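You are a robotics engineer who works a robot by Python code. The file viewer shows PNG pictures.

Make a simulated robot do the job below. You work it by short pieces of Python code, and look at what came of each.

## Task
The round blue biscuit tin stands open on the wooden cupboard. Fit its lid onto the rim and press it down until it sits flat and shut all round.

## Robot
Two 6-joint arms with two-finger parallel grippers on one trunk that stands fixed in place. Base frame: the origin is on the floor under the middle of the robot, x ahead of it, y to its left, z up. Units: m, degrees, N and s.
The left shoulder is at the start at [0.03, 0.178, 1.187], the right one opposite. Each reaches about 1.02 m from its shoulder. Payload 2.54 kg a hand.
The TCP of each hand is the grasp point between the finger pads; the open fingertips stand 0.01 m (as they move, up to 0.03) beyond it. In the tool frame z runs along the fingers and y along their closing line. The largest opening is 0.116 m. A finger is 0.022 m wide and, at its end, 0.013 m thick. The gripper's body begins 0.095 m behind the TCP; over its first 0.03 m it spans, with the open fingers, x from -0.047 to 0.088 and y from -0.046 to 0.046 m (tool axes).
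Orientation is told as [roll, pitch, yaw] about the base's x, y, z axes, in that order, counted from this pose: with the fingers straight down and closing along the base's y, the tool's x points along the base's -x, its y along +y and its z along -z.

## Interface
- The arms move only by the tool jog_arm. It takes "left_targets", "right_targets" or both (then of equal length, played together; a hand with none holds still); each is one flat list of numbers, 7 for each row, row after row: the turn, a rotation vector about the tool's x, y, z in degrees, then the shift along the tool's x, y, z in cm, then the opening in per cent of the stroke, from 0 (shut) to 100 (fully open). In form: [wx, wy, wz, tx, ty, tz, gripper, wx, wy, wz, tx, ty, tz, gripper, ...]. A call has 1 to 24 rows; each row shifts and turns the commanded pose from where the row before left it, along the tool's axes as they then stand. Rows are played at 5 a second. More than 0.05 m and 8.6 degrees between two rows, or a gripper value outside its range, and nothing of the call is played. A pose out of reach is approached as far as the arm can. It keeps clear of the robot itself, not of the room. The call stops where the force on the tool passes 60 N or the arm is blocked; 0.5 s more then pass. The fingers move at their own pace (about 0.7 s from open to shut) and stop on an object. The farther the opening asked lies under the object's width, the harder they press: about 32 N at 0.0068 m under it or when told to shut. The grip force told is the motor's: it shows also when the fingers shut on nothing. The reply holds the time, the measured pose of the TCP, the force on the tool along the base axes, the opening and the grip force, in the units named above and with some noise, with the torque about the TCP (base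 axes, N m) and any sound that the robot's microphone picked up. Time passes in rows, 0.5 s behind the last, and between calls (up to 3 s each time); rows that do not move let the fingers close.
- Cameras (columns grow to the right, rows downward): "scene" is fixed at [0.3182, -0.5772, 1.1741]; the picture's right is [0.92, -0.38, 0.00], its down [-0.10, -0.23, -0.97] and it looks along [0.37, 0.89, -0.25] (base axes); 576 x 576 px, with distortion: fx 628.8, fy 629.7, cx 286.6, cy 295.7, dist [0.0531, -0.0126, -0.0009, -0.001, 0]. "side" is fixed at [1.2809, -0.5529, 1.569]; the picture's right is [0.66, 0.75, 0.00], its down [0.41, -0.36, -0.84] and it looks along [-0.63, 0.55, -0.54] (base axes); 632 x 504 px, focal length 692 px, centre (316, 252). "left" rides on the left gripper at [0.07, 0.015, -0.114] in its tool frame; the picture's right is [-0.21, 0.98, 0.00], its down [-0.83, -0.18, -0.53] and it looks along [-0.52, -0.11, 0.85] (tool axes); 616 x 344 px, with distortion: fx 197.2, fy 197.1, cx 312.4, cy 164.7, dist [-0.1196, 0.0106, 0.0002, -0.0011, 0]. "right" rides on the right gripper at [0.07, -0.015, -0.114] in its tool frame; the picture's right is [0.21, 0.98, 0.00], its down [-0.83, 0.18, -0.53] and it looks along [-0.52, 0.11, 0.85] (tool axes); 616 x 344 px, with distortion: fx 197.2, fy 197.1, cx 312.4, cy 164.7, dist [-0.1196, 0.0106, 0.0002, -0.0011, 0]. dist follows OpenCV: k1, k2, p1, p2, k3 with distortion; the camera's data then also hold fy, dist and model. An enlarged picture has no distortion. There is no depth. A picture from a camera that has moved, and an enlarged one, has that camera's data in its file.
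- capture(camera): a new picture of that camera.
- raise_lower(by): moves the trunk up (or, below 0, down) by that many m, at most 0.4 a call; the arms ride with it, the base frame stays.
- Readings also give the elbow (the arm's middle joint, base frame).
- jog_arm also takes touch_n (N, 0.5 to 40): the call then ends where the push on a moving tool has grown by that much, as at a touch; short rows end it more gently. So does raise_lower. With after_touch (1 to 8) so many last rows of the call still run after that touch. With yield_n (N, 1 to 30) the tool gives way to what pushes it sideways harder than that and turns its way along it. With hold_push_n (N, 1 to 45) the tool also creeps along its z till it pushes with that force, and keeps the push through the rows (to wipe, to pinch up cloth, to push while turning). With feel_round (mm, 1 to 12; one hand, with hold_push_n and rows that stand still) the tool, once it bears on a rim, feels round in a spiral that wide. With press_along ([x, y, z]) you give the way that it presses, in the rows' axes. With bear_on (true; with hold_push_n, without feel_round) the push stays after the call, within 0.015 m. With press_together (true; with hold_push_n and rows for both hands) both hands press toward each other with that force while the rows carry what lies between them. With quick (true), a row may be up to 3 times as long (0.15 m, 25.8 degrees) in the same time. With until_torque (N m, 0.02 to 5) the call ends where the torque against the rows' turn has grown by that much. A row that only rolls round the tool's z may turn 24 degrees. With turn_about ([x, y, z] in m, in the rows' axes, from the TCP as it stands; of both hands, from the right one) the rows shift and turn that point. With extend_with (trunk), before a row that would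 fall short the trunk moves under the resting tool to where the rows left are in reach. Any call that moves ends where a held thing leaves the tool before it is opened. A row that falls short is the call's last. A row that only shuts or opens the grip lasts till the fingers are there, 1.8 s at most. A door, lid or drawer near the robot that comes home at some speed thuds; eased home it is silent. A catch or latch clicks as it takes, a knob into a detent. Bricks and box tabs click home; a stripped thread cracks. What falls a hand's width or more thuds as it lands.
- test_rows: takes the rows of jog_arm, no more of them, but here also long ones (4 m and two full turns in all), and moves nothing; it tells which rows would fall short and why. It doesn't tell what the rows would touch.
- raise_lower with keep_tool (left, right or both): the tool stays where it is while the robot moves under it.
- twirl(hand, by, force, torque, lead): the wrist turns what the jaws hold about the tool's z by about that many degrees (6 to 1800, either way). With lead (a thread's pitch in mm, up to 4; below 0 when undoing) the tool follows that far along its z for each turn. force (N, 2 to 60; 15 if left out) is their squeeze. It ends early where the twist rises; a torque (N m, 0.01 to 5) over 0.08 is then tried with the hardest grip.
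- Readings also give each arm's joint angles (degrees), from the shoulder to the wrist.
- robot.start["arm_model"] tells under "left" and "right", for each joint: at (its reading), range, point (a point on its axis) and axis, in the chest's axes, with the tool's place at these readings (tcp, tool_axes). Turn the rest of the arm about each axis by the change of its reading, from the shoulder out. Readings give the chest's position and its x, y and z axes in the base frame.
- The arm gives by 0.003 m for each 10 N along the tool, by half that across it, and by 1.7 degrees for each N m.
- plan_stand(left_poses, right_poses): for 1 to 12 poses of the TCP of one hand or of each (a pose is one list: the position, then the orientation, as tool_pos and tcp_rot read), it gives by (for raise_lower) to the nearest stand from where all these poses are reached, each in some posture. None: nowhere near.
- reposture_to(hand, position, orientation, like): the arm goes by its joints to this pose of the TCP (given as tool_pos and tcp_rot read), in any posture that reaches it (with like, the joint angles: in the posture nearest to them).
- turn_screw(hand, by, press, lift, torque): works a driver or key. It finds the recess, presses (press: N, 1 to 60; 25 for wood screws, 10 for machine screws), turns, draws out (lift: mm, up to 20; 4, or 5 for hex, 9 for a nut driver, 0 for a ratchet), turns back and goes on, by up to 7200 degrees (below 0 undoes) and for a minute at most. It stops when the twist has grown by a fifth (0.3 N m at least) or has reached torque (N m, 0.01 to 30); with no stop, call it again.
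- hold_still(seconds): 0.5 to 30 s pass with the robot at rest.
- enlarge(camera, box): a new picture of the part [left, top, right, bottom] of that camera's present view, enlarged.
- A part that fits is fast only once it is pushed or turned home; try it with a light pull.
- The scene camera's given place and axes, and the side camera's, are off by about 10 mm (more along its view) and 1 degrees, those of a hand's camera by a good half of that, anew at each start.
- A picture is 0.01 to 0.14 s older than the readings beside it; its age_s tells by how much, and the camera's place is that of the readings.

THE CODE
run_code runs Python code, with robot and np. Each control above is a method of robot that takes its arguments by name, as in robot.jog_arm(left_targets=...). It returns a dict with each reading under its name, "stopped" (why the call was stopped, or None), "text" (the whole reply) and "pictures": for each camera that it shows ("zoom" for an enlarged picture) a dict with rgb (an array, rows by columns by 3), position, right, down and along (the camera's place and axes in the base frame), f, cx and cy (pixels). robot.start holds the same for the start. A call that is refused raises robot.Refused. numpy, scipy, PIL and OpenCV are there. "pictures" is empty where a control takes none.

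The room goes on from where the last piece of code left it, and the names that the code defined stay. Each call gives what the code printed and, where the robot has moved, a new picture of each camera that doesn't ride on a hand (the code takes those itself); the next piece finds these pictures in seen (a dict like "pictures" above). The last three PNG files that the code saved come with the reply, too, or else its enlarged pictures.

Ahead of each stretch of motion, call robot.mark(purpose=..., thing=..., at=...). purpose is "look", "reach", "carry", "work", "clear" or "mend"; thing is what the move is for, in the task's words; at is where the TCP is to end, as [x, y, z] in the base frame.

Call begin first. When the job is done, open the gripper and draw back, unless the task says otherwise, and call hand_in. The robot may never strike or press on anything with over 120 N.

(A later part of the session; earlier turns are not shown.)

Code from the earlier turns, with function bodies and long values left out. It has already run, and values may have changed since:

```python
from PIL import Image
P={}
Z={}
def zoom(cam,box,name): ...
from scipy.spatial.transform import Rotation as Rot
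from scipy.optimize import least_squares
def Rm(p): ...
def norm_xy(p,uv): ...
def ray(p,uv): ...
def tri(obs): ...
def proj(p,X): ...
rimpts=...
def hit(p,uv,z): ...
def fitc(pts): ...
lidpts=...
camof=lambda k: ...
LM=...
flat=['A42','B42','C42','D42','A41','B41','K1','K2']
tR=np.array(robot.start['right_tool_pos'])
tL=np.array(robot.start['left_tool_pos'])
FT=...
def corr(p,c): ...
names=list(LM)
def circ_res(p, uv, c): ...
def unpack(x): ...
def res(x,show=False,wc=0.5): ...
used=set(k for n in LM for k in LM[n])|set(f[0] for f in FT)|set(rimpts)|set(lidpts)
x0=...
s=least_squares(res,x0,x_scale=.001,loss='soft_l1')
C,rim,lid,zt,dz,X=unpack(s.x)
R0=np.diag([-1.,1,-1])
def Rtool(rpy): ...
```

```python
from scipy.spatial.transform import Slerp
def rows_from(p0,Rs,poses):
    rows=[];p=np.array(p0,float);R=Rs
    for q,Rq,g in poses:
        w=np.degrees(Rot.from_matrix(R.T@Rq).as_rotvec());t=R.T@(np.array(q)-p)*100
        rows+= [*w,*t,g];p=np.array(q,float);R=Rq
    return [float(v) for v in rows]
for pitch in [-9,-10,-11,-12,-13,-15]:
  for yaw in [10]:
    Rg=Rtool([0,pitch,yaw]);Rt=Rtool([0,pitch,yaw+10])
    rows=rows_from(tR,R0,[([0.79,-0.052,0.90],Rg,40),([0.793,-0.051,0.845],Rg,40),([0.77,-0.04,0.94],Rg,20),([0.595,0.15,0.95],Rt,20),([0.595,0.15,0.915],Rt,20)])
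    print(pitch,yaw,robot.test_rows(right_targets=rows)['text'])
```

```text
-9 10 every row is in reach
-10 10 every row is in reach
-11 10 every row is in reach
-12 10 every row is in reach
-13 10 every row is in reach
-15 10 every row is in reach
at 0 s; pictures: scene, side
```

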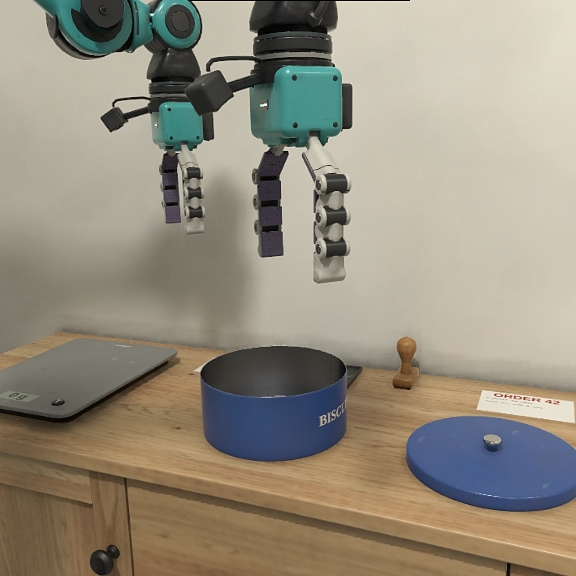

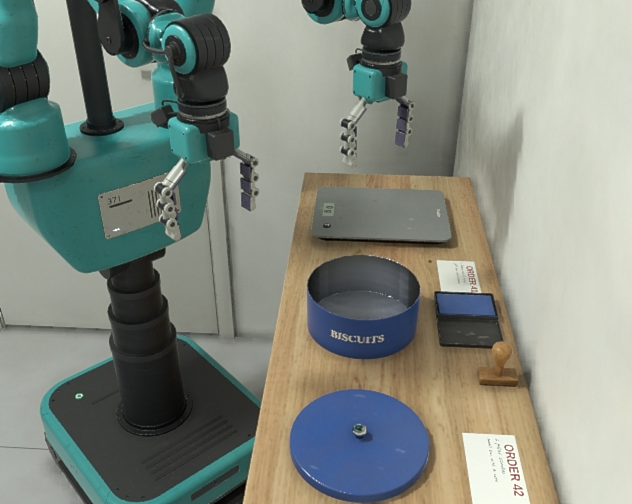

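```python
def smooth(n):
    t=np.arange(1,n+1)/n;return (1-np.cos(np.pi*t))/2
def bez(ctrl,s):
    ctrl=np.array(ctrl,float);u=np.linspace(0,1,400)[:,None];pts=[c[None]*np.ones_like(u) for c in ctrl]
    while len(pts)>1: pts=[a*(1-u)+b*u for a,b in zip(pts[:-1],pts[1:])]
    c=pts[0];L=np.r_[0,np.cumsum(np.linalg.norm(np.diff(c,axis=0),axis=1))]
    if L[-1]<1e-9: return np.repeat(c[:1],len(s),0)
    return np.c_[[np.interp(s*L[-1],L,c[:,i]) for i in range(3)]].T
def path(ctrl,Ra,Rb,ga,gb,n):
    s=smooth(n);pts=bez(ctrl,s);sl=Slerp([0,1],Rot.from_matrix([Ra,Rb]))
    return [(p,sl(min(1,si)).as_matrix(),ga+(gb-ga)*si) for p,si in zip(pts,s)]
def chk(rows):
    a=np.array(rows).reshape(-1,7);return len(a),np.linalg.norm(a[:,:3],axis=1).max(),np.linalg.norm(a[:,3:6],axis=1).max()
Rg=Rtool([0,-11,10]);zg=Rg[:,2]
knob=np.array([0.797,-0.0507,0.830])
pre=knob-zg*0.055
rr=rows_from(tR,R0,path([tR,pre-zg*0.11,pre],R0,Rg,100,34,13))
Lpark=np.array([0.475,0.345,1.078])
lr=rows_from(tL,R0,path([tL,Lpark],R0,R0,100,100,13))
print(pre,chk(rr),chk(lr),robot.test_rows(left_targets=lr,right_targets=rr)['text'])
robot.mark(purpose='reach',thing='lid of the biscuit tin',at=[float(v) for v in pre])
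r=robot.jog_arm(left_targets=lr,right_targets=rr);print(r['text']);st1=r
zoom('scene',[440,360,550,470],'sc_pre')
zoom('side',[315,365,405,455],'si_pre')
zoom('right',[180,70,440,290],'r_pre')
```

```text
[ 0.7867 -0.0525  0.884 ] (13, np.float64(1.7906595073042815), np.float64(4.0954657324126655)) (13, np.float64(0.0), np.float64(1.1542889811162105)) every row is in reach
clock: 3.9
left_tool_pos: [0.4733, 0.3439, 1.079]
left_tcp_rot: [-0.1, 0.1, 0.0]
left_ft_force: [0.3, 0.4, -0.4]
left_moment: [0.04, 0.0, -0.02]
left_width: 0.1161
left_grasp_force: 0.1
left_joint angles: [20.5, 18.0, 0.0, 126.8, 0.0, 89.9, -20.5]
left_elbow: [0.1327, 0.2179, 1.5256]
right_tool_pos: [0.7889, -0.0544, 0.887]
right_tcp_rot: [-0.2, -11.0, 9.9]
right_ft_force: [-1.1, -0.3, 0.0]
right_moment: [0.05, -0.03, -0.01]
right_width: 0.0402
right_grasp_force: 0.1
right_joint angles: [-9.2, 71.9, 0.0, 120.6, 0.1, 78.8, -0.7]
right_elbow: [0.3632, -0.1285, 1.2953]
left joints allow a turn about the tool's z of: [150.0, -190.0]
right joints allow a turn about the tool's z of: [170.0, -170.0]
trunk travel left (down, up): [-0.235, 0.305]
chest position: [0.0044, 0.0007, 1.1853]
chest axes: [[1.0, 0.0, -0.0034], [0.0, 1.0, -0.0007], [0.0034, 0.0007, 1.0]]
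sc_pre (576, 576, 3) {'position': array([ 0.3182, -0.5772,  1.1741]), 'right': array([ 0.9233, -0.3842,  0.    ]), 'down': array([-0.0966, -0.2322, -0.9679]), 'along': array([ 0.3718,  0.8936, -0.2515]), 'f': 3313.0, 'cx': -802.3, 'cy': -336.1, 'age_s': 0.046}
si_pre (504, 632, 3) {'position': array([ 1.2809, -0.5529,  1.569 ]), 'right': array([0.6591, 0.7521, 0.    ]), 'down': array([ 0.4064, -0.3561, -0.8415]), 'along': array([-0.6328,  0.5546, -0.5403]), 'f': 3877.2, 'cx': 69.6, 'cy': -632.8, 'age_s': 0.033}
r_pre (346, 616, 3) {'position': array([ 0.7017, -0.0851,  0.9855]), 'right': array([-0.3762,  0.9255, -0.0437]), 'down': array([0.6668, 0.3031, 0.6807]), 'along': array([ 0.6433,  0.2269, -0.7313]), 'f': 277.8, 'cx': 311.4, 'cy': 146.7, 'age_s': 0.027}
at 4 s; pictures: scene, side, sc_pre.png, si_pre.png, r_pre.png
```

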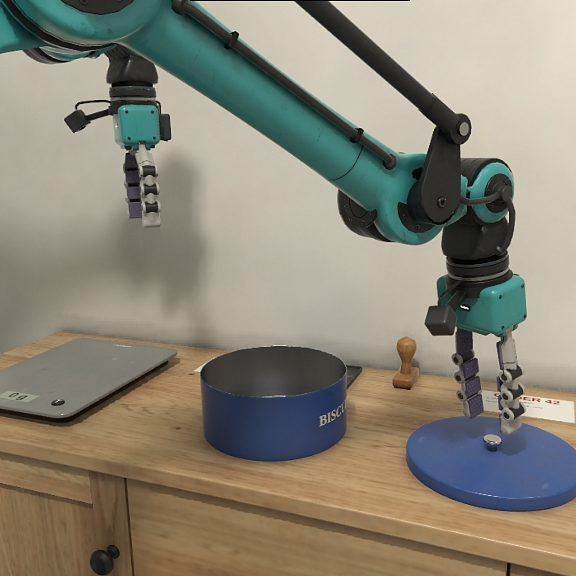

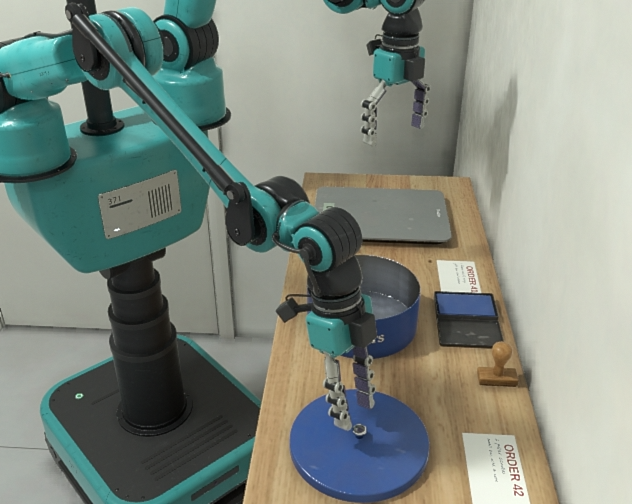

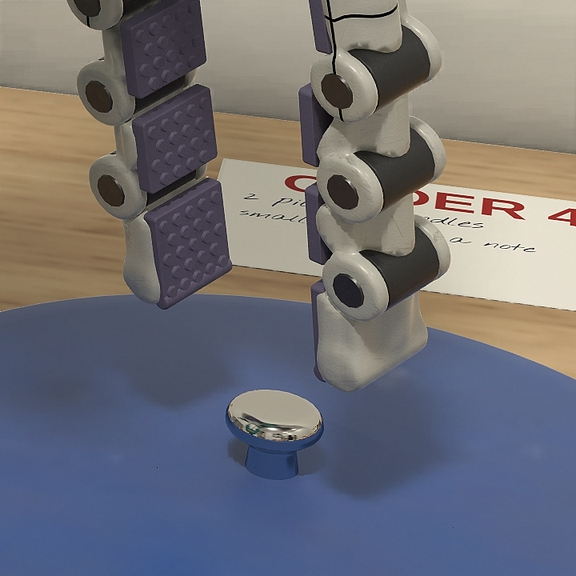

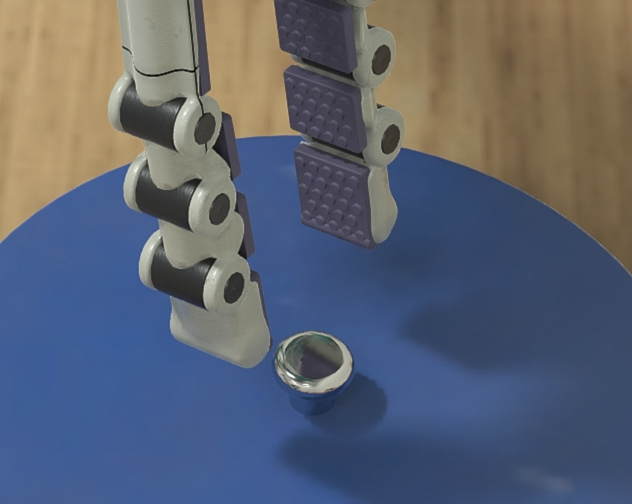

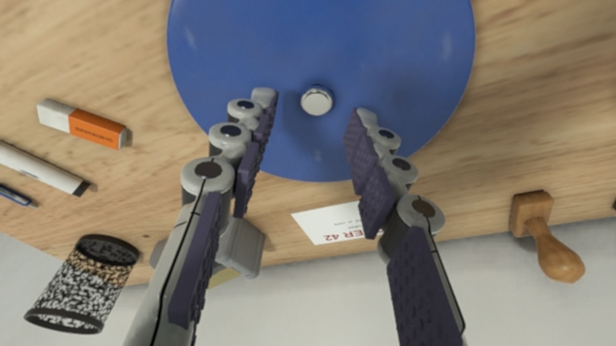

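```python
cz=lambda k:corr(Z[k],C[camof(k)])
a,ea=tri([(cz('sc_pre'),(164,309)),(cz('si_pre'),(302,223))])
b,eb=tri([(cz('sc_pre'),(231,266)),(cz('si_pre'),(369,247))])
kn,ek=tri([(cz('sc_pre'),(275,407)),(cz('si_pre'),(314,357))])
Rn=Rtool(st1['right_tcp_rot']);pn=np.array(st1['right_tool_pos'])
print(a,ea,b,eb,kn,ek)
for v in (a,b,kn): print(Rn.T@(v-pn))
print('knob by hand cam',hit(cz('r_pre'),[(317,102)],0.834))
print('p42',hit(cz('r_pre'),[(291,213),(314,245)],zt),X[2],X[3])
zoom('right',[275,110,365,160],'r_pre2')
zoom('scene',[465,400,525,460],'sc_pre2')
```

```text
[ 0.7768 -0.036   0.8557] [np.float64(7.041208246685911e-05), np.float64(7.0412082466633e-05)] [ 0.7977 -0.033   0.8609] [np.float64(6.465809873160353e-05), np.float64(6.465809873167533e-05)] [ 0.7972 -0.0506  0.8338] [np.float64(6.871275826189795e-05), np.float64(6.871275826188305e-05)]
[0.0146 0.0203 0.029 ]
[-0.0071  0.0197  0.0279]
[0.0015 0.0025 0.0539]
knob by hand cam [[ 0.7964 -0.0486  0.834 ]]
p42 [[ 0.9681 -0.0086  0.8011]
 [ 1.024   0.0437  0.8011]] [ 0.9706 -0.0096  0.8011] [1.0239 0.0433 0.8011]
r_pre2 (346, 616, 3) {'position': array([ 0.7017, -0.0851,  0.9855]), 'right': array([-0.3762,  0.9255, -0.0437]), 'down': array([0.6668, 0.3031, 0.6807]), 'along': array([ 0.6433,  0.2269, -0.7313]), 'f': 1328.2, 'cx': 254.9, 'cy': 376.8, 'age_s': 0.027}
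sc_pre2 (576, 576, 3) {'position': array([ 0.3182, -0.5772,  1.1741]), 'right': array([ 0.9233, -0.3842,  0.    ]), 'down': array([-0.0966, -0.2322, -0.9679]), 'along': array([ 0.3718,  0.8936, -0.2515]), 'f': 6081.2, 'cx': -1714.0, 'cy': -1001.1, 'age_s': 0.046}
at 4 s; pictures: r_pre2.png, sc_pre2.png
```

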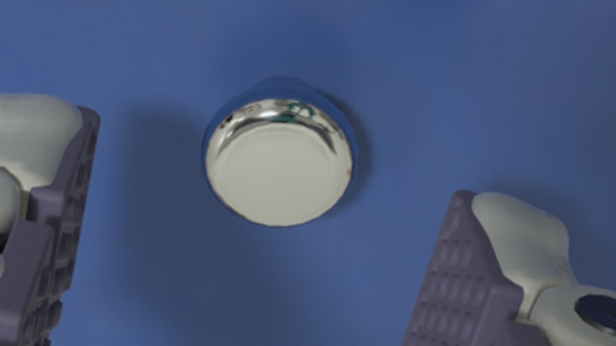

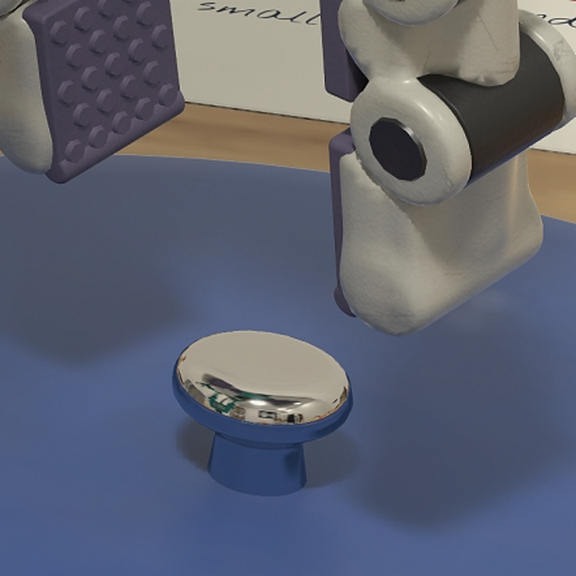

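```python
print('stem base',tri([(cz('sc_knob'),(286,348)),(cz('si_knob'),(309,313))]))
goal=pn+Rn@np.array([-0.0015,0.0025,0.0350])
ps=path([pn,pn+Rn@np.array([-0.0015,0.0025,0.012]),goal],Rn,Rn,34,34,5)
robot.mark(purpose='reach',thing='knob of the lid',at=[float(v) for v in goal])
r=robot.jog_arm(right_targets=rows_from(pn,Rn,ps),touch_n=6)
def sh(r,h='right'):
    print(r['stopped'],{k.replace(h+'_',''):r[k] for k in ['clock',h+'_tool_pos',h+'_tcp_rot',h+'_ft_force',h+'_moment',h+'_width',h+'_grasp_force']})
    print([l for l in r['text'].split('\n') if not l.startswith(('left','right_','chest','trunk','clock','right joints'))])
sh(r)
if not r['stopped']:
    r=robot.jog_arm(right_targets=[0,0,0,0,0,0,0]);sh(r)
st2=r
zoom('scene',[440,380,550,490],'sc_g')
zoom('side',[315,380,405,470],'si_g')
zoom('right',[260,100,380,190],'r_g')
```

```text
stem base (array([ 0.7972, -0.0506,  0.8191]), [np.float64(3.6079969221579396e-05), np.float64(3.6079969221716676e-05)])
None {'clock': 5.9, 'tool_pos': [0.7931, -0.0493, 0.8502], 'tcp_rot': [-0.2, -10.9, 9.9], 'ft_force': [-0.6, 0.4, 0.0], 'moment': [-0.01, -0.05, 0.0], 'width': 0.0402, 'grasp_force': 0.2}
[]
None {'clock': 6.5, 'tool_pos': [0.7953, -0.0495, 0.8499], 'tcp_rot': [-0.3, -10.9, 9.9], 'ft_force': [-0.1, -0.5, 0.7], 'moment': [-0.04, 0.0, -0.03], 'width': 0.0212, 'grasp_force': 31.5}
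[]
sc_g (576, 576, 3) {'position': array([ 0.3182, -0.5772,  1.1741]), 'right': array([ 0.9233, -0.3842,  0.    ]), 'down': array([-0.0966, -0.2322, -0.9679]), 'along': array([ 0.3718,  0.8936, -0.2515]), 'f': 3317.8, 'cx': -803.7, 'cy': -441.1, 'age_s': 0.033}
si_g (504, 632, 3) {'position': array([ 1.2809, -0.5529,  1.569 ]), 'right': array([0.6591, 0.7521, 0.    ]), 'down': array([ 0.4064, -0.3561, -0.8415]), 'along': array([-0.6328,  0.5546, -0.5403]), 'f': 3877.2, 'cx': 69.6, 'cy': -716.8, 'age_s': 0.021}
r_g (346, 616, 3) {'position': array([ 0.7079, -0.0792,  0.9507]), 'right': array([-0.3753,  0.9259, -0.0426]), 'down': array([0.6672, 0.3017, 0.681 ]), 'along': array([ 0.6435,  0.2271, -0.731 ]), 'f': 739.0, 'cx': 277.4, 'cy': 249.8, 'age_s': 0.048}
at 6 s; pictures: scene, side, sc_g.png, si_g.png, r_g.png
```

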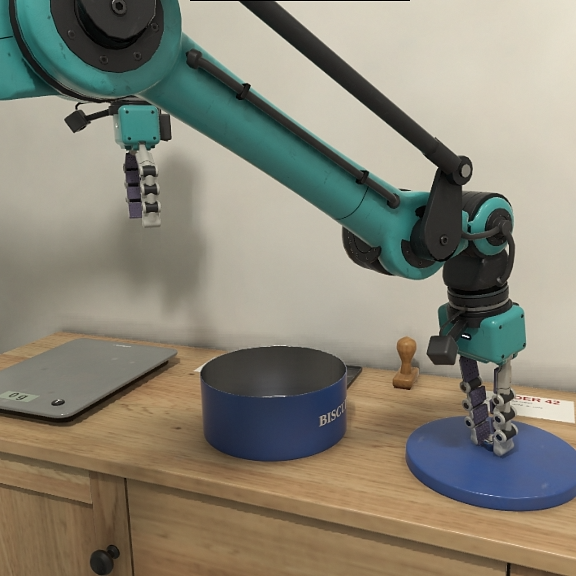

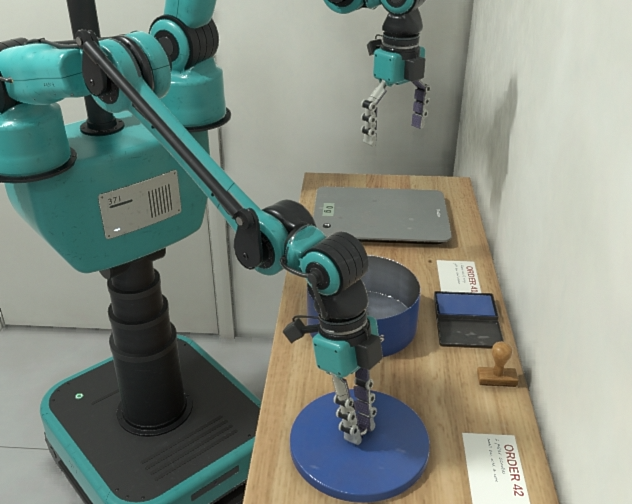

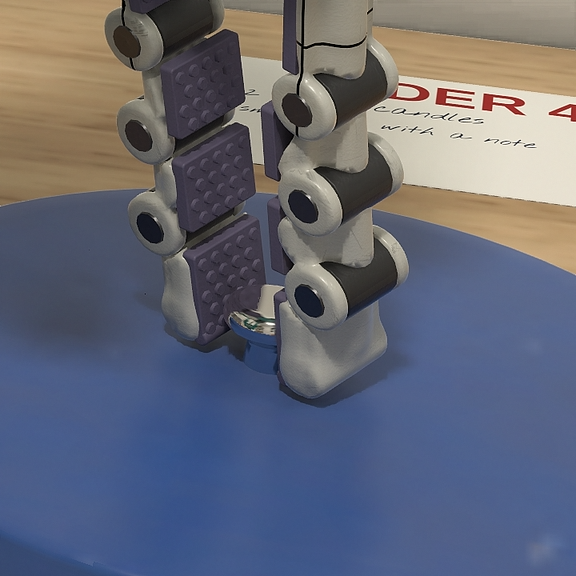

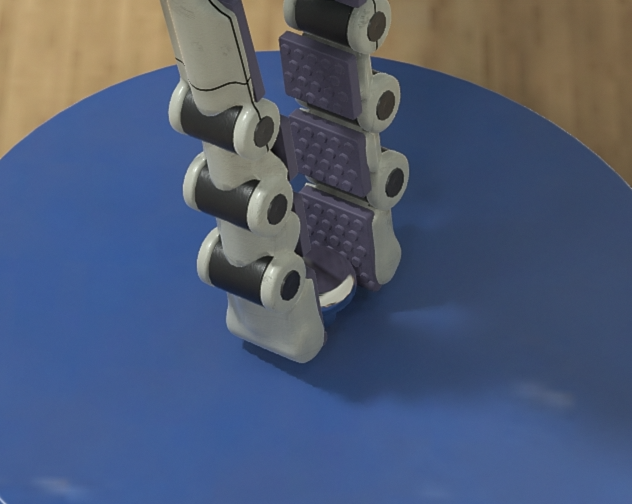

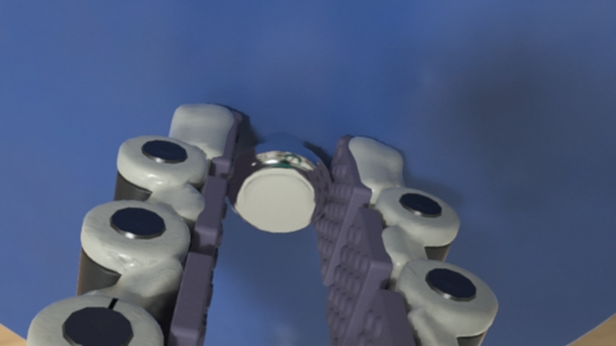

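```python
pg=np.array([0.7945,-0.0494,0.8500])
hover=pg+np.r_[rim[:2]-[0.7972,-0.0506],0.100]
dxy=hover-pg;dxy[2]=0
ps=path([pg,pg+[0,0,0.13],pg+dxy*0.15+[0,0,0.145],pg+dxy*0.9+[0,0,0.14],hover],Rg,Rg,0,0,20)
for p,_,_ in ps: print((np.linalg.norm((p-hover)[:2])-0.196).round(3),(p[2]-0.85+0.801-0.885).round(3),end=' | ')
rr=rows_from(pg,Rg,ps);print(chk(rr),hover);t=robot.test_rows(right_targets=rr)['text'];print(t)
ok=all((np.linalg.norm((p-hover)[:2])-0.196>0.012) or (p[2]-0.934>0.012) for p,_,_ in ps)
if ok and 'every row' in t:
    robot.mark(purpose='carry',thing='lid of the biscuit tin',at=[float(v) for v in hover])
    r=robot.jog_arm(right_targets=rr);sh(r);st3=r
    zoom('scene',[185,295,365,475],'sc_h')
    zoom('side',[293,222,433,362],'si_h')
    zoom('left',[160,60,300,200],'l_h')
```

```text
0.086 -0.082 | 0.086 -0.075 | 0.086 -0.064 | 0.085 -0.048 | 0.082 -0.03 | 0.075 -0.008 | 0.061 0.012 | 0.04 0.029 | 0.013 0.039 | -0.016 0.045 | -0.045 0.047 | -0.073 0.047 | -0.1 0.046 | -0.125 0.043 | -0.147 0.038 | -0.165 0.033 | -0.18 0.028 | -0.189 0.022 | -0.195 0.018 | -0.196 0.016 | (20, np.float64(1.5258742992937972e-15), np.float64(2.923272570097682)) [0.596  0.1514 0.95  ]
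every row is in reach
stopped in row 10 (right hand): the held thing left the tool; the commanded pose is now the measured one {'clock': 8.8, 'tool_pos': [0.7433, 0.004, 0.973], 'tcp_rot': [-0.3, -10.9, 9.9], 'ft_force': [-0.1, 0.4, -1.2], 'moment': [0.02, -0.01, 0.0], 'width': 0.0001, 'grasp_force': 23.9}
['stopped in row 10 (right hand): the held thing left the tool; the commanded pose is now the measured one']
sc_h (576, 576, 3) {'position': array([ 0.3182, -0.5772,  1.1741]), 'right': array([ 0.9233, -0.3842,  0.    ]), 'down': array([-0.0966, -0.2322, -0.9679]), 'along': array([ 0.3718,  0.8936, -0.2515]), 'f': 2015.2, 'cx': 324.9, 'cy': 3.2, 'age_s': 0.024}
si_h (504, 632, 3) {'position': array([ 1.2809, -0.5529,  1.569 ]), 'right': array([0.6591, 0.7521, 0.    ]), 'down': array([ 0.4064, -0.3561, -0.8415]), 'along': array([-0.6328,  0.5546, -0.5403]), 'f': 2492.5, 'cx': 146.8, 'cy': 108.0, 'age_s': 0.025}
l_h (346, 616, 3) {'position': array([0.4058, 0.3607, 1.1937]), 'right': array([ 0.2151,  0.9766, -0.0022]), 'down': array([ 0.8275, -0.1811,  0.5315]), 'along': array([ 0.5187, -0.1161, -0.847 ]), 'f': 433.8, 'cx': 511.9, 'cy': 262.0, 'age_s': 0.018}
at 9 s; pictures: scene, side, sc_h.png, si_h.png, l_h.png
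```

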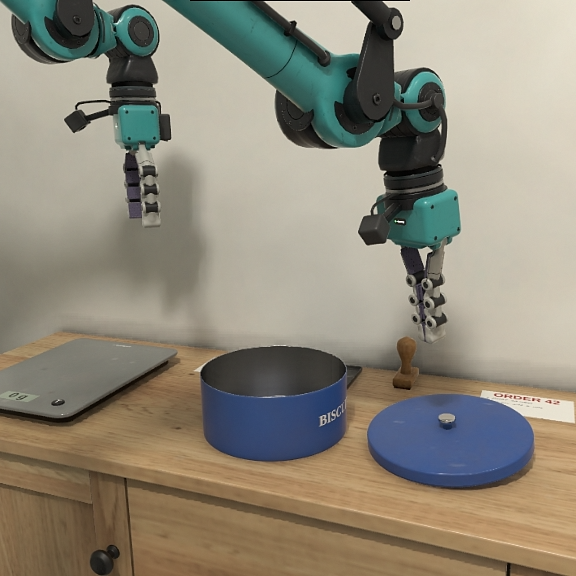

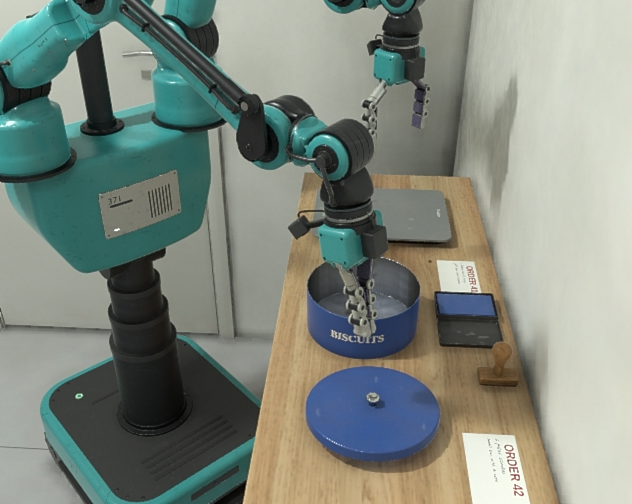

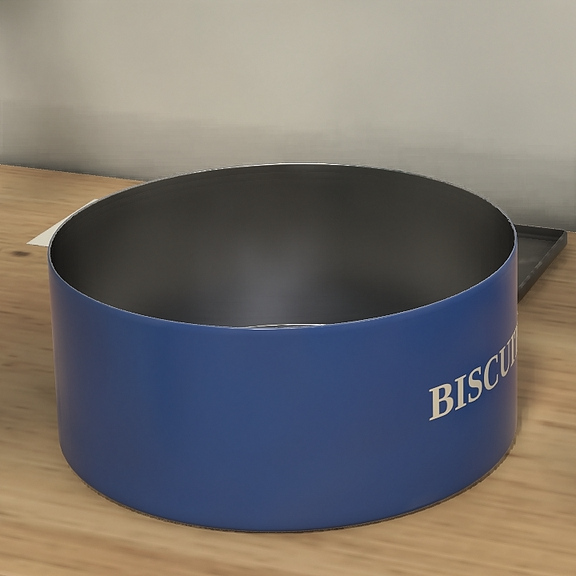

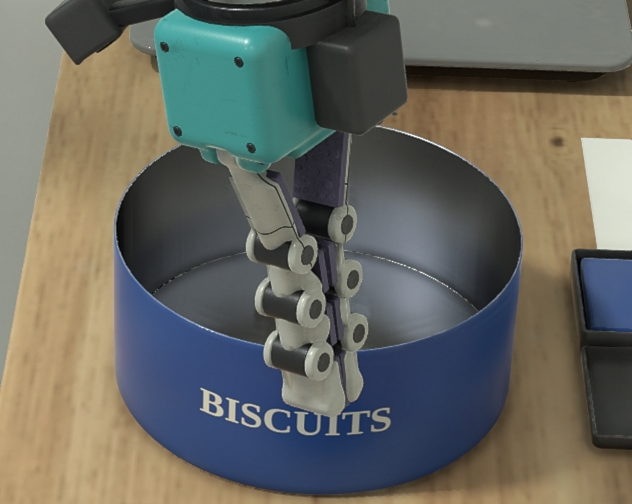

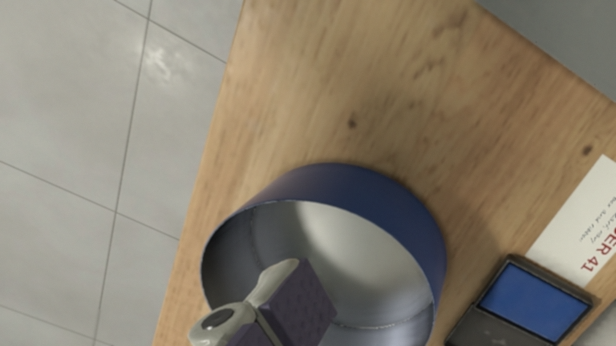

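```python
print(st3['text'])
zoom('scene',[362,350,542,530],'sc_l2')
zoom('side',[298,340,448,480],'si_l2')
A=Image.fromarray(Z['sc_g']['rgb']).crop((90,0,450,430)).resize((720,860),Image.LANCZOS)
B=Image.fromarray(Z['si_g']['rgb']).crop((130,0,450,430)).resize((640,860),Image.LANCZOS)
M=Image.new('RGB',(1360,860));M.paste(A,(0,0));M.paste(B,(720,0));M.save('cmp.png')
```

```text
clock: 8.8
left_tool_pos: [0.4765, 0.3456, 1.0782]
left_tcp_rot: [-0.1, 0.1, 0.0]
left_ft_force: [0.2, 0.5, 0.3]
left_moment: [0.06, 0.0, 0.03]
left_width: 0.1161
left_grasp_force: 0.1
left_joint angles: [20.5, 18.1, 0.0, 126.8, 0.0, 89.9, -20.5]
left_elbow: [0.1338, 0.219, 1.5251]
right_tool_pos: [0.7433, 0.004, 0.973]
right_tcp_rot: [-0.3, -10.9, 9.9]
right_ft_force: [-0.1, 0.4, -1.2]
right_moment: [0.02, -0.01, 0.0]
right_width: 0.0001
right_grasp_force: 23.9
right_joint angles: [-14.7, 58.0, 0.0, 118.6, -1.1, 78.9, 4.8]
right_elbow: [0.3215, -0.1005, 1.3732]
right joints allow a turn about the tool's z of: [160.0, -170.0]
trunk travel left (down, up): [-0.235, 0.305]
chest position: [0.0046, 0.0009, 1.1853]
chest axes: [[1.0, -0.0001, -0.0035], [0.0001, 1.0, -0.0009], [0.0035, 0.0009, 1.0]]
stopped in row 10 (right hand): the held thing left the tool; the commanded pose is now the measured one
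sc_l2 (576, 576, 3) {'position': array([ 0.3182, -0.5772,  1.1741]), 'right': array([ 0.9233, -0.3842,  0.    ]), 'down': array([-0.0966, -0.2322, -0.9679]), 'along': array([ 0.3718,  0.8936, -0.2515]), 'f': 2028.0, 'cx': -241.9, 'cy': -173.9, 'age_s': 0.047}
si_l2 (504, 632, 3) {'position': array([ 1.2809, -0.5529,  1.569 ]), 'right': array([0.6591, 0.7521, 0.    ]), 'down': array([ 0.4064, -0.3561, -0.8415]), 'along': array([-0.6328,  0.5546, -0.5403]), 'f': 2492.5, 'cx': 110.8, 'cy': -316.8, 'age_s': 0.035}
at 10 s; pictures: sc_l2.png, si_l2.png, cmp.png
```

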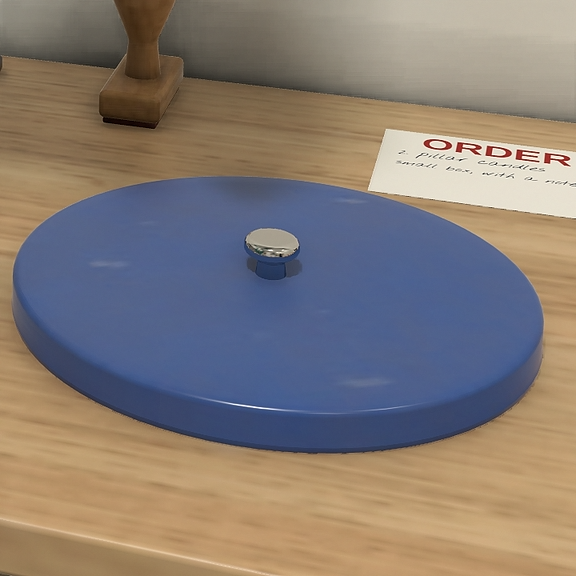

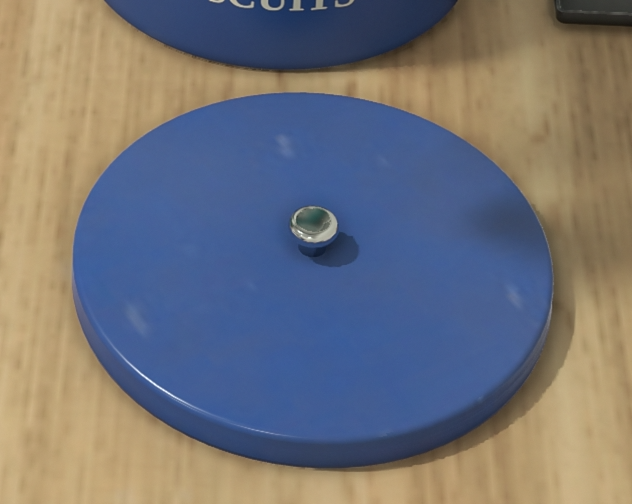

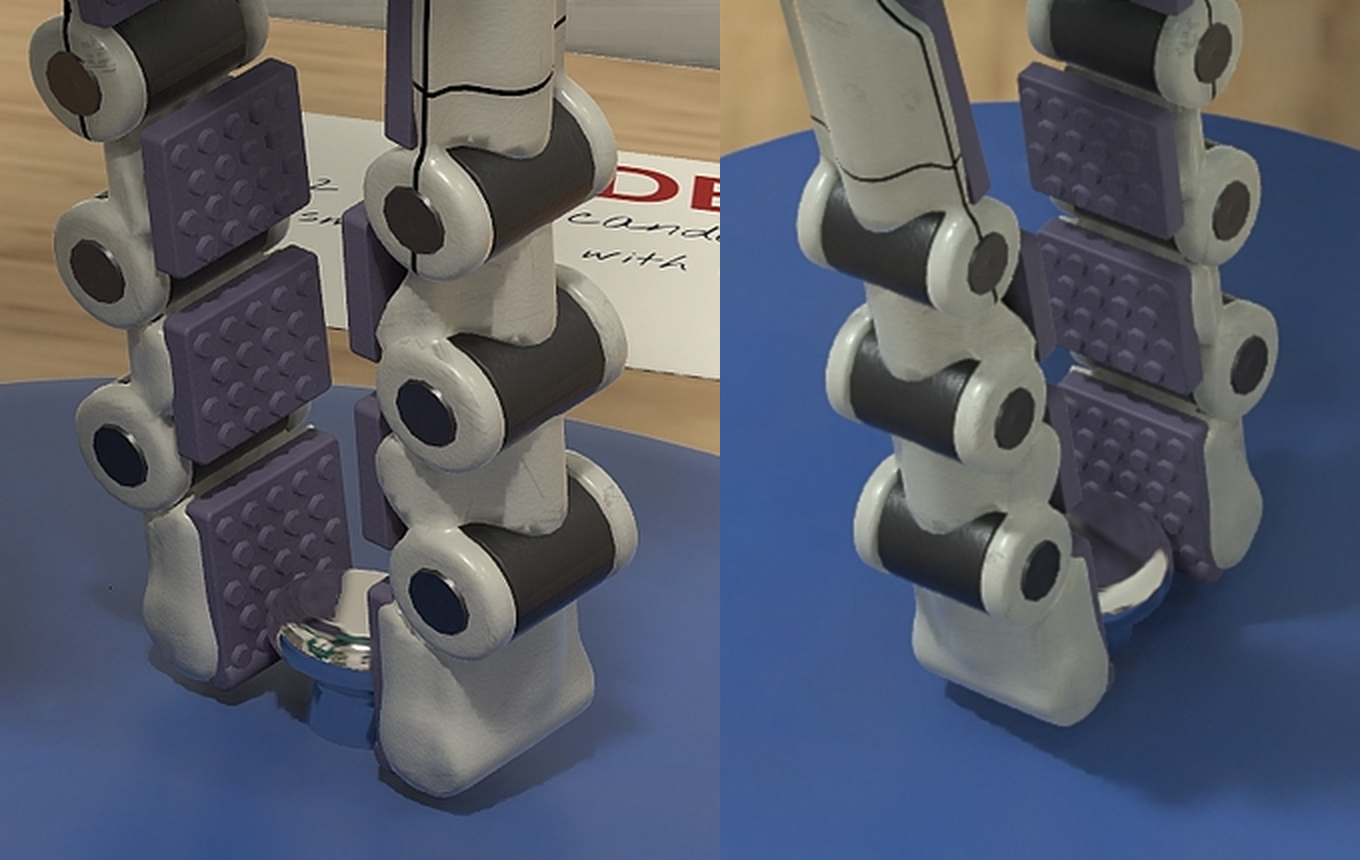

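```python
zoom('scene',[417,392,477,452],'sc_k2')
zoom('side',[348,375,398,425],'si_k2')
zoom('right',[200,20,560,240],'r_2')
k2,e=tri([(cz('sc_l2'),(272,238)),(cz('si_l2'),(314,221))]);print(k2,e,k2-kn)
p3=np.array(st3['right_tool_pos']);R3=Rtool(st3['right_tcp_rot'])
for pitch in [-2,-3,-4,-5,-6,-7,-8]:
    Rq=Rtool([0,pitch,14]);g=k2-[0,0,0.004]-Rq[:,2]*0.021
    print(pitch,robot.test_rows(right_targets=rows_from(p3,R3,[(g-Rq[:,2]*0.04,Rq,34),(g,Rq,34),(g+[0,0,0.1],Rq,20)]))['text'])
```

```text
sc_k2 (576, 576, 3) {'position': array([ 0.3182, -0.5772,  1.1741]), 'right': array([ 0.9233, -0.3842,  0.    ]), 'down': array([-0.0966, -0.2322, -0.9679]), 'along': array([ 0.3718,  0.8936, -0.2515]), 'f': 6064.7, 'cx': -1252.4, 'cy': -923.4, 'age_s': 0.047}
si_k2 (504, 632, 3) {'position': array([ 1.2809, -0.5529,  1.569 ]), 'right': array([0.6591, 0.7521, 0.    ]), 'down': array([ 0.4064, -0.3561, -0.8415]), 'along': array([-0.6328,  0.5546, -0.5403]), 'f': 6979.0, 'cx': -258.6, 'cy': -1239.8, 'age_s': 0.035}
r_2 (346, 616, 3) {'position': array([ 0.6578, -0.0264,  1.0729]), 'right': array([-0.3771,  0.9253, -0.0424]), 'down': array([0.6681, 0.3033, 0.6795]), 'along': array([ 0.6415,  0.2279, -0.7326]), 'f': 211.0, 'cx': 176.0, 'cy': 233.1, 'age_s': 0.029}
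[0.7709 0.0015 0.8339] [np.float64(0.0001169362474937354), np.float64(0.00011693624749354762)] [-0.0263  0.0521  0.0001]
-2 every row is in reach
-3 every row is in reach
-4 every row is in reach
-5 every row is in reach
-6 every row is in reach
-7 every row is in reach
-8 every row is in reach
at 10 s; pictures: scene, side, sc_k2.png, si_k2.png, r_2.png
```

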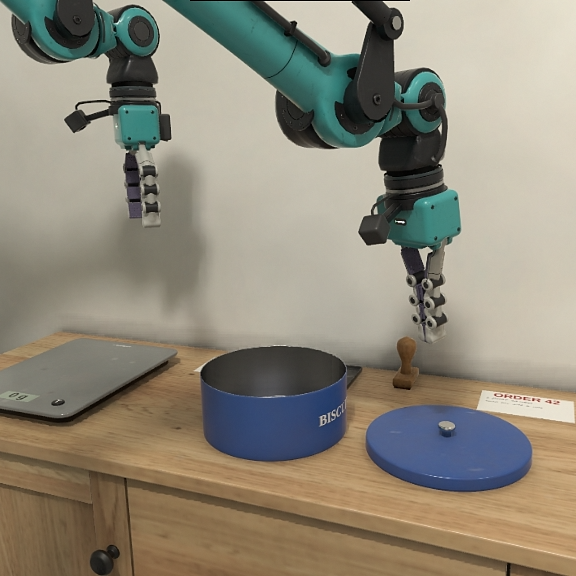

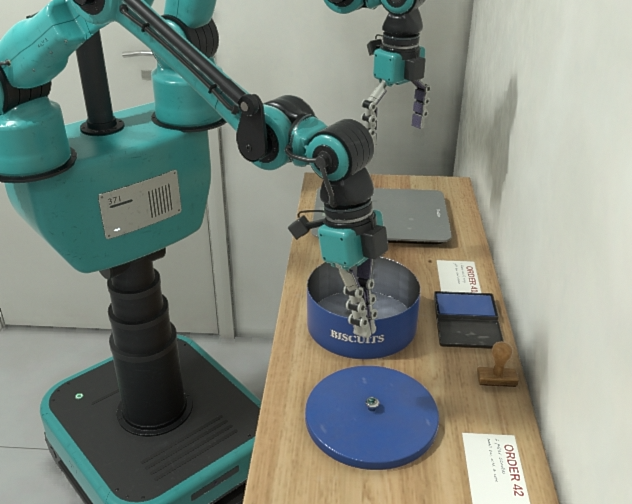

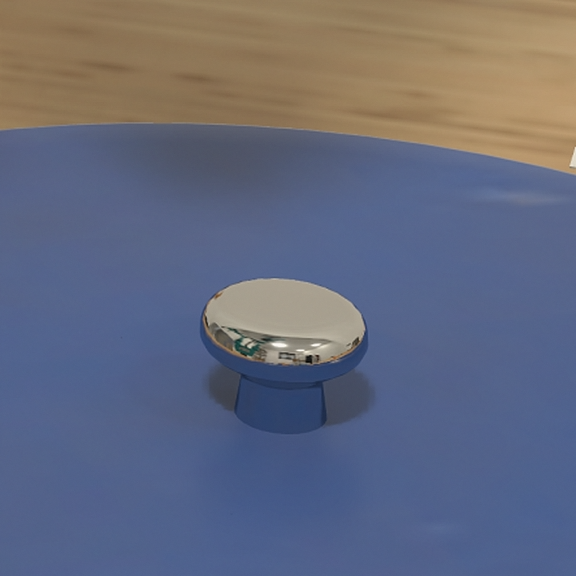

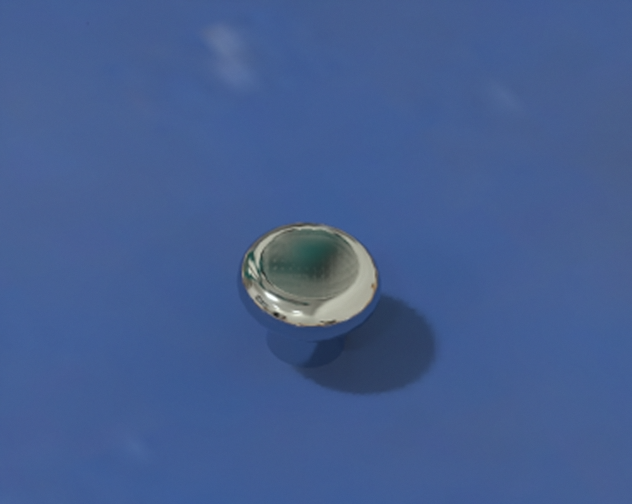

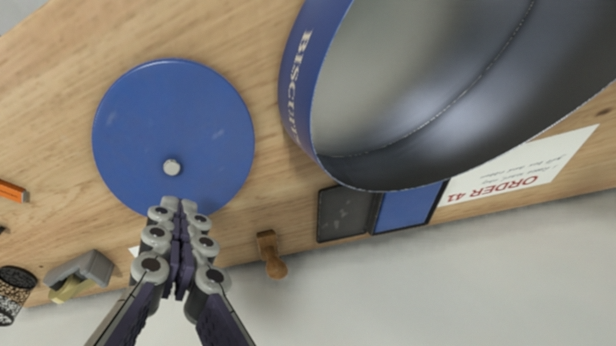

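```python
k2,e=tri([(cz('sc_k2'),(285,308)),(cz('si_k2'),(310,265))]);print(k2,e,k2-kn)
for pitch in [0,-1,-2,-3]:
  for extra in [0,0.005,0.01,0.015]:
    Rq=Rtool([0,pitch,14]);g=k2-[0,0,0.004]-Rq[:,2]*0.021+[0.002+extra,0.001,0]
    print(pitch,extra,robot.test_rows(right_targets=rows_from(p3,R3,[(g-Rq[:,2]*0.04,Rq,34),(g,Rq,34),(g+[0,0,0.1],Rq,20)]))['text'])
a,ea=tri([(cz('sc_g'),(203,343)),(cz('si_g'),(310,266))]);print(a,ea)
# near joint centres, as references for the hand's place
print(proj(cz('sc_g'),kn),proj(cz('si_g'),kn))
```

```text
[0.7709 0.0014 0.8341] [np.float64(5.060637602181506e-05), np.float64(5.060637602168201e-05)] [-0.0263  0.0521  0.0003]
0 0 right hand would fall short: row 2 (row 2: joint 2 at its end (1 is at the shoulder); short by 0.021 m and 0.0 degrees; another posture of the arm reaches the last pose; with extend_with the robot looks for a place from which the rows are in reach)
0 0.005 right hand would fall short: row 2 (row 2: joint 2 at its end (1 is at the shoulder); short by 0.039 m and 0.0 degrees; another posture of the arm reaches the last pose; with extend_with the robot looks for a place from which the rows are in reach)
0 0.01 right hand would fall short: row 1, 2 (row 1: joint 2 at its end (1 is at the shoulder); short by 0.005 m and 1.0 degrees; another posture of the arm reaches the last pose; with extend_with the robot looks for a place from which the rows are in reach)
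0 0.015 right hand would fall short: row 1, 2, 3 (row 1: joint 2 at its end (1 is at the shoulder); short by 0.009 m and 1.0 degrees; another posture of the arm reaches the last pose; with extend_with the robot looks for a place from which the rows are in reach)
-1 0 right hand would fall short: row 2 (row 2: joint 2 at its end (1 is at the shoulder); short by 0.01 m and 0.0 degrees; another posture of the arm reaches the last pose; with extend_with the robot looks for a place from which the rows are in reach)
-1 0.005 right hand would fall short: row 2 (row 2: joint 2 at its end (1 is at the shoulder); short by 0.021 m and 0.0 degrees; another posture of the arm reaches the last pose; with extend_with the robot looks for a place from which the rows are in reach)
-1 0.01 right hand would fall short: row 2 (row 2: joint 2 at its end (1 is at the shoulder); short by 0.032 m and 0.0 degrees; another posture of the arm reaches the last pose; with extend_with the robot looks for a place from which the rows are in reach)
-1 0.015 right hand would fall short: row 1, 2, 3 (row 1: joint 2 at its end (1 is at the shoulder); short by 0.005 m and 1.0 degrees; another posture of the arm reaches the last pose; with extend_with the robot looks for a place from which the rows are in reach)
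-2 0 every row is in reach
-2 0.005 right hand would fall short: row 2 (row 2: joint 2 at its end (1 is at the shoulder); short by 0.01 m and 0.0 degrees; another posture of the arm reaches the last pose; with extend_with the robot looks for a place from which the rows are in reach)
-2 0.01 right hand would fall short: row 2 (row 2: joint 2 at its end (1 is at the shoulder); short by 0.021 m and 0.0 degrees; another posture of the arm reaches the last pose; with extend_with the robot looks for a place from which the rows are in reach)
-2 0.015 right hand would fall short: row 2 (row 2: joint 2 at its end (1 is at the shoulder); short by 0.032 m and 0.0 degrees; another posture of the arm reaches the last pose; with extend_with the robot looks for a place from which the rows are in reach)
-3 0 every row is in reach
-3 0.005 every row is in reach
-3 0.01 right hand would fall short: row 2 (row 2: joint 2 at its end (1 is at the shoulder); short by 0.01 m and 0.0 degrees; another posture of the arm reaches the last pose; with extend_with the robot looks for a place from which the rows are in reach)
-3 0.015 right hand would fall short: row 2 (row 2: joint 2 at its end (1 is at the shoulder); short by 0.021 m and 0.0 degrees; another posture of the arm reaches the last pose; with extend_with the robot looks for a place from which the rows are in reach)
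[ 0.7863 -0.0407  0.8213] [np.float64(0.0004755844600825241), np.float64(0.00047558446008235425)]
[[275.3631 303.3316]] [[314.0836 272.7349]]
at 10 s; pictures: scene, side
```

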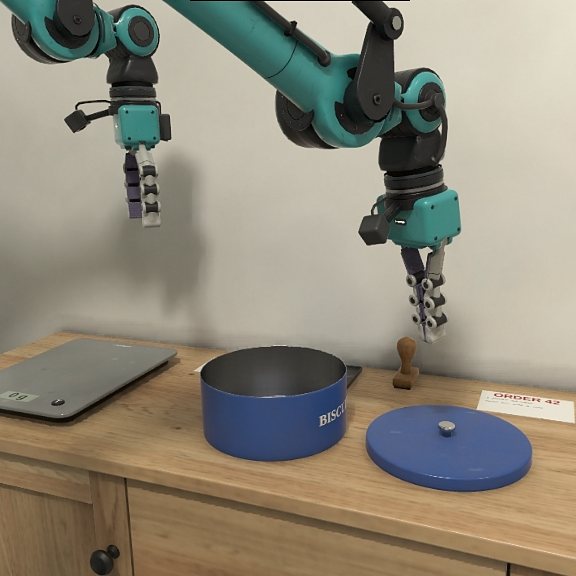

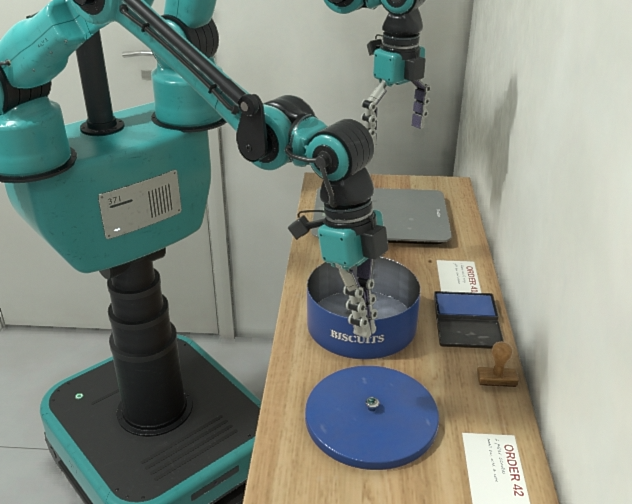

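```python
p3=np.array([0.7440,0.0036,0.9725])
Rq=Rtool([0,-4,12])
keq=k2-[0,0,0.004]
g2=keq-Rq@np.array([0.0014,-0.0014,0.0175])
g2h=g2+[0,0,0.004]
ps=path([p3,g2h+[-0.003,0,0.06],g2h],R3,Rq,34,34,9)
rr=rows_from(p3,R3,ps);print(g2,chk(rr),robot.test_rows(right_targets=rr)['text'])
robot.mark(purpose='mend',thing='lid of the biscuit tin (slipped; grip its knob anew)',at=[float(v) for v in g2])
r=robot.jog_arm(right_targets=rr);sh(r);st4=r
zoom('scene',[395,355,505,465],'sc_g2')
zoom('side',[328,345,418,435],'si_g2')
zoom('right',[260,100,380,190],'r_g2')
```

```text
[0.7708 0.0028 0.8476] (9, np.float64(1.255417739715613), np.float64(2.1591217260299307)) every row is in reach
None {'clock': 12.1, 'tool_pos': [0.7696, 0.0028, 0.8522], 'tcp_rot': [0.0, -4.3, 11.9], 'ft_force': [0.5, -0.9, 0.0], 'moment': [-0.02, 0.02, -0.01], 'width': 0.0385, 'grasp_force': 0.0}
[]
sc_g2 (576, 576, 3) {'position': array([ 0.3182, -0.5772,  1.1741]), 'right': array([ 0.9233, -0.3842,  0.    ]), 'down': array([-0.0966, -0.2322, -0.9679]), 'along': array([ 0.3718,  0.8936, -0.2515]), 'f': 3308.0, 'cx': -567.4, 'cy': -310.0, 'age_s': 0.022}
si_g2 (504, 632, 3) {'position': array([ 1.2809, -0.5529,  1.569 ]), 'right': array([0.6591, 0.7521, 0.    ]), 'down': array([ 0.4064, -0.3561, -0.8415]), 'along': array([-0.6328,  0.5546, -0.5403]), 'f': 3877.2, 'cx': -3.2, 'cy': -520.8, 'age_s': 0.044}
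r_g2 (346, 616, 3) {'position': array([ 0.6968, -0.0278,  0.9616]), 'right': array([-0.4112,  0.9115, -0.0157]), 'down': array([0.7298, 0.3395, 0.5934]), 'along': array([ 0.5462,  0.2325, -0.8047]), 'f': 739.0, 'cx': 277.4, 'cy': 249.8, 'age_s': 0.037}
at 12 s; pictures: scene, side, sc_g2.png, si_g2.png, r_g2.png
```

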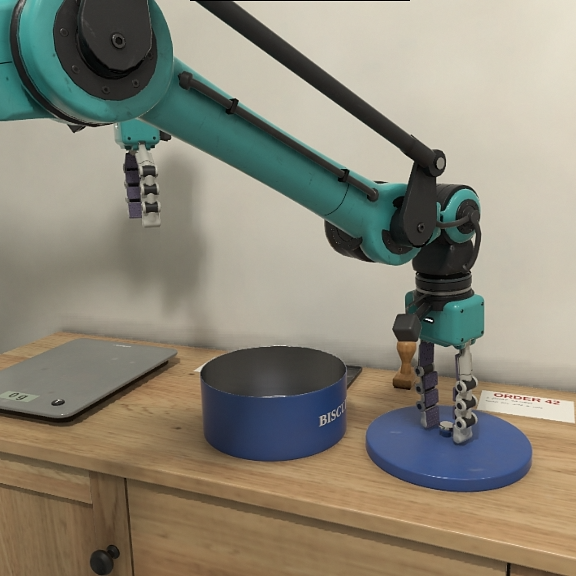

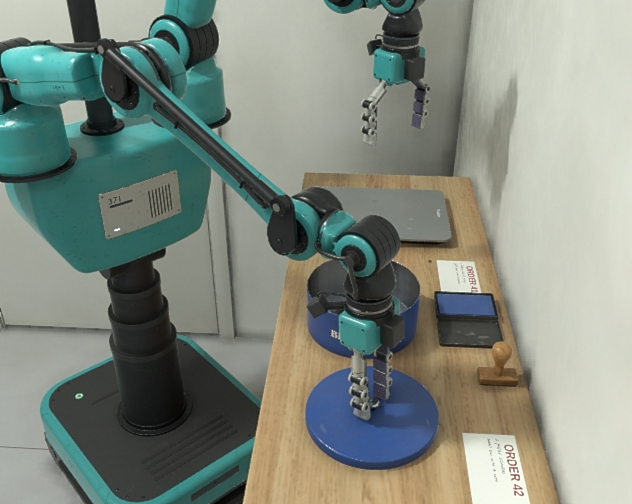

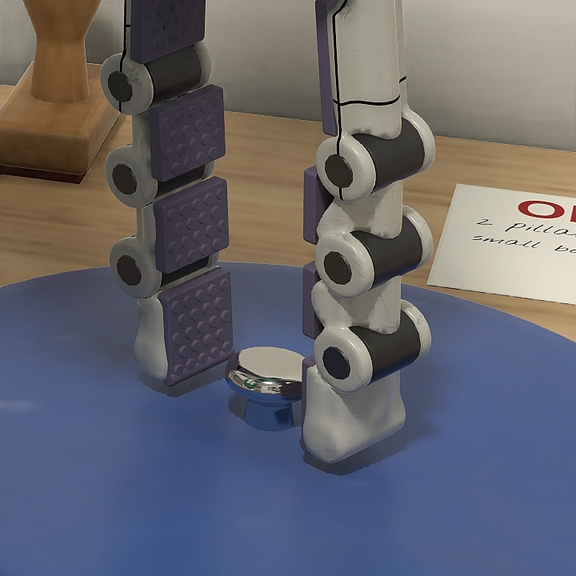

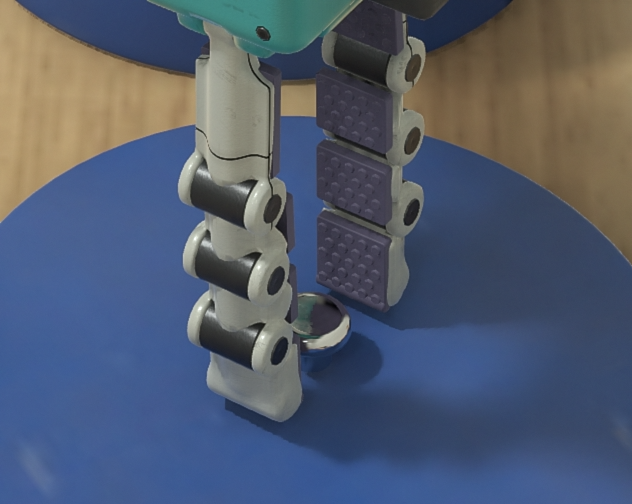

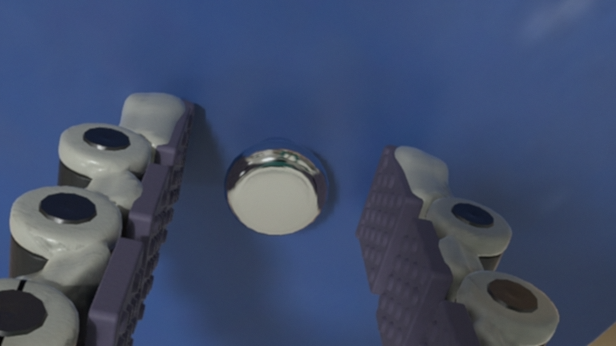

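```python
a,ea=tri([(cz('sc_g2'),(171,386)),(cz('si_g2'),(318,285))])
b,eb=tri([(cz('sc_g2'),(234,353)),(cz('si_g2'),(385,311))])
R4=Rtool(st4['right_tcp_rot'])
print(a,ea,b,eb);print(R4.T@(a-keq),R4.T@(b-keq))
print(proj(cz('sc_g2'),k2),proj(cz('si_g2'),k2))
```

```text
[0.7557 0.0195 0.8228] [np.float64(0.00029300867772506073), np.float64(0.0002930086777249011)] [0.7767 0.0236 0.8256] [np.float64(0.00010636291633588118), np.float64(0.00010636291633569827)]
[0.0116 0.0208 0.0064] [-0.0099  0.0205  0.0052]
[[271.3098 361.8488]] [[312.738  315.0078]]
at 12 s; pictures: none, as the robot has not moved
```

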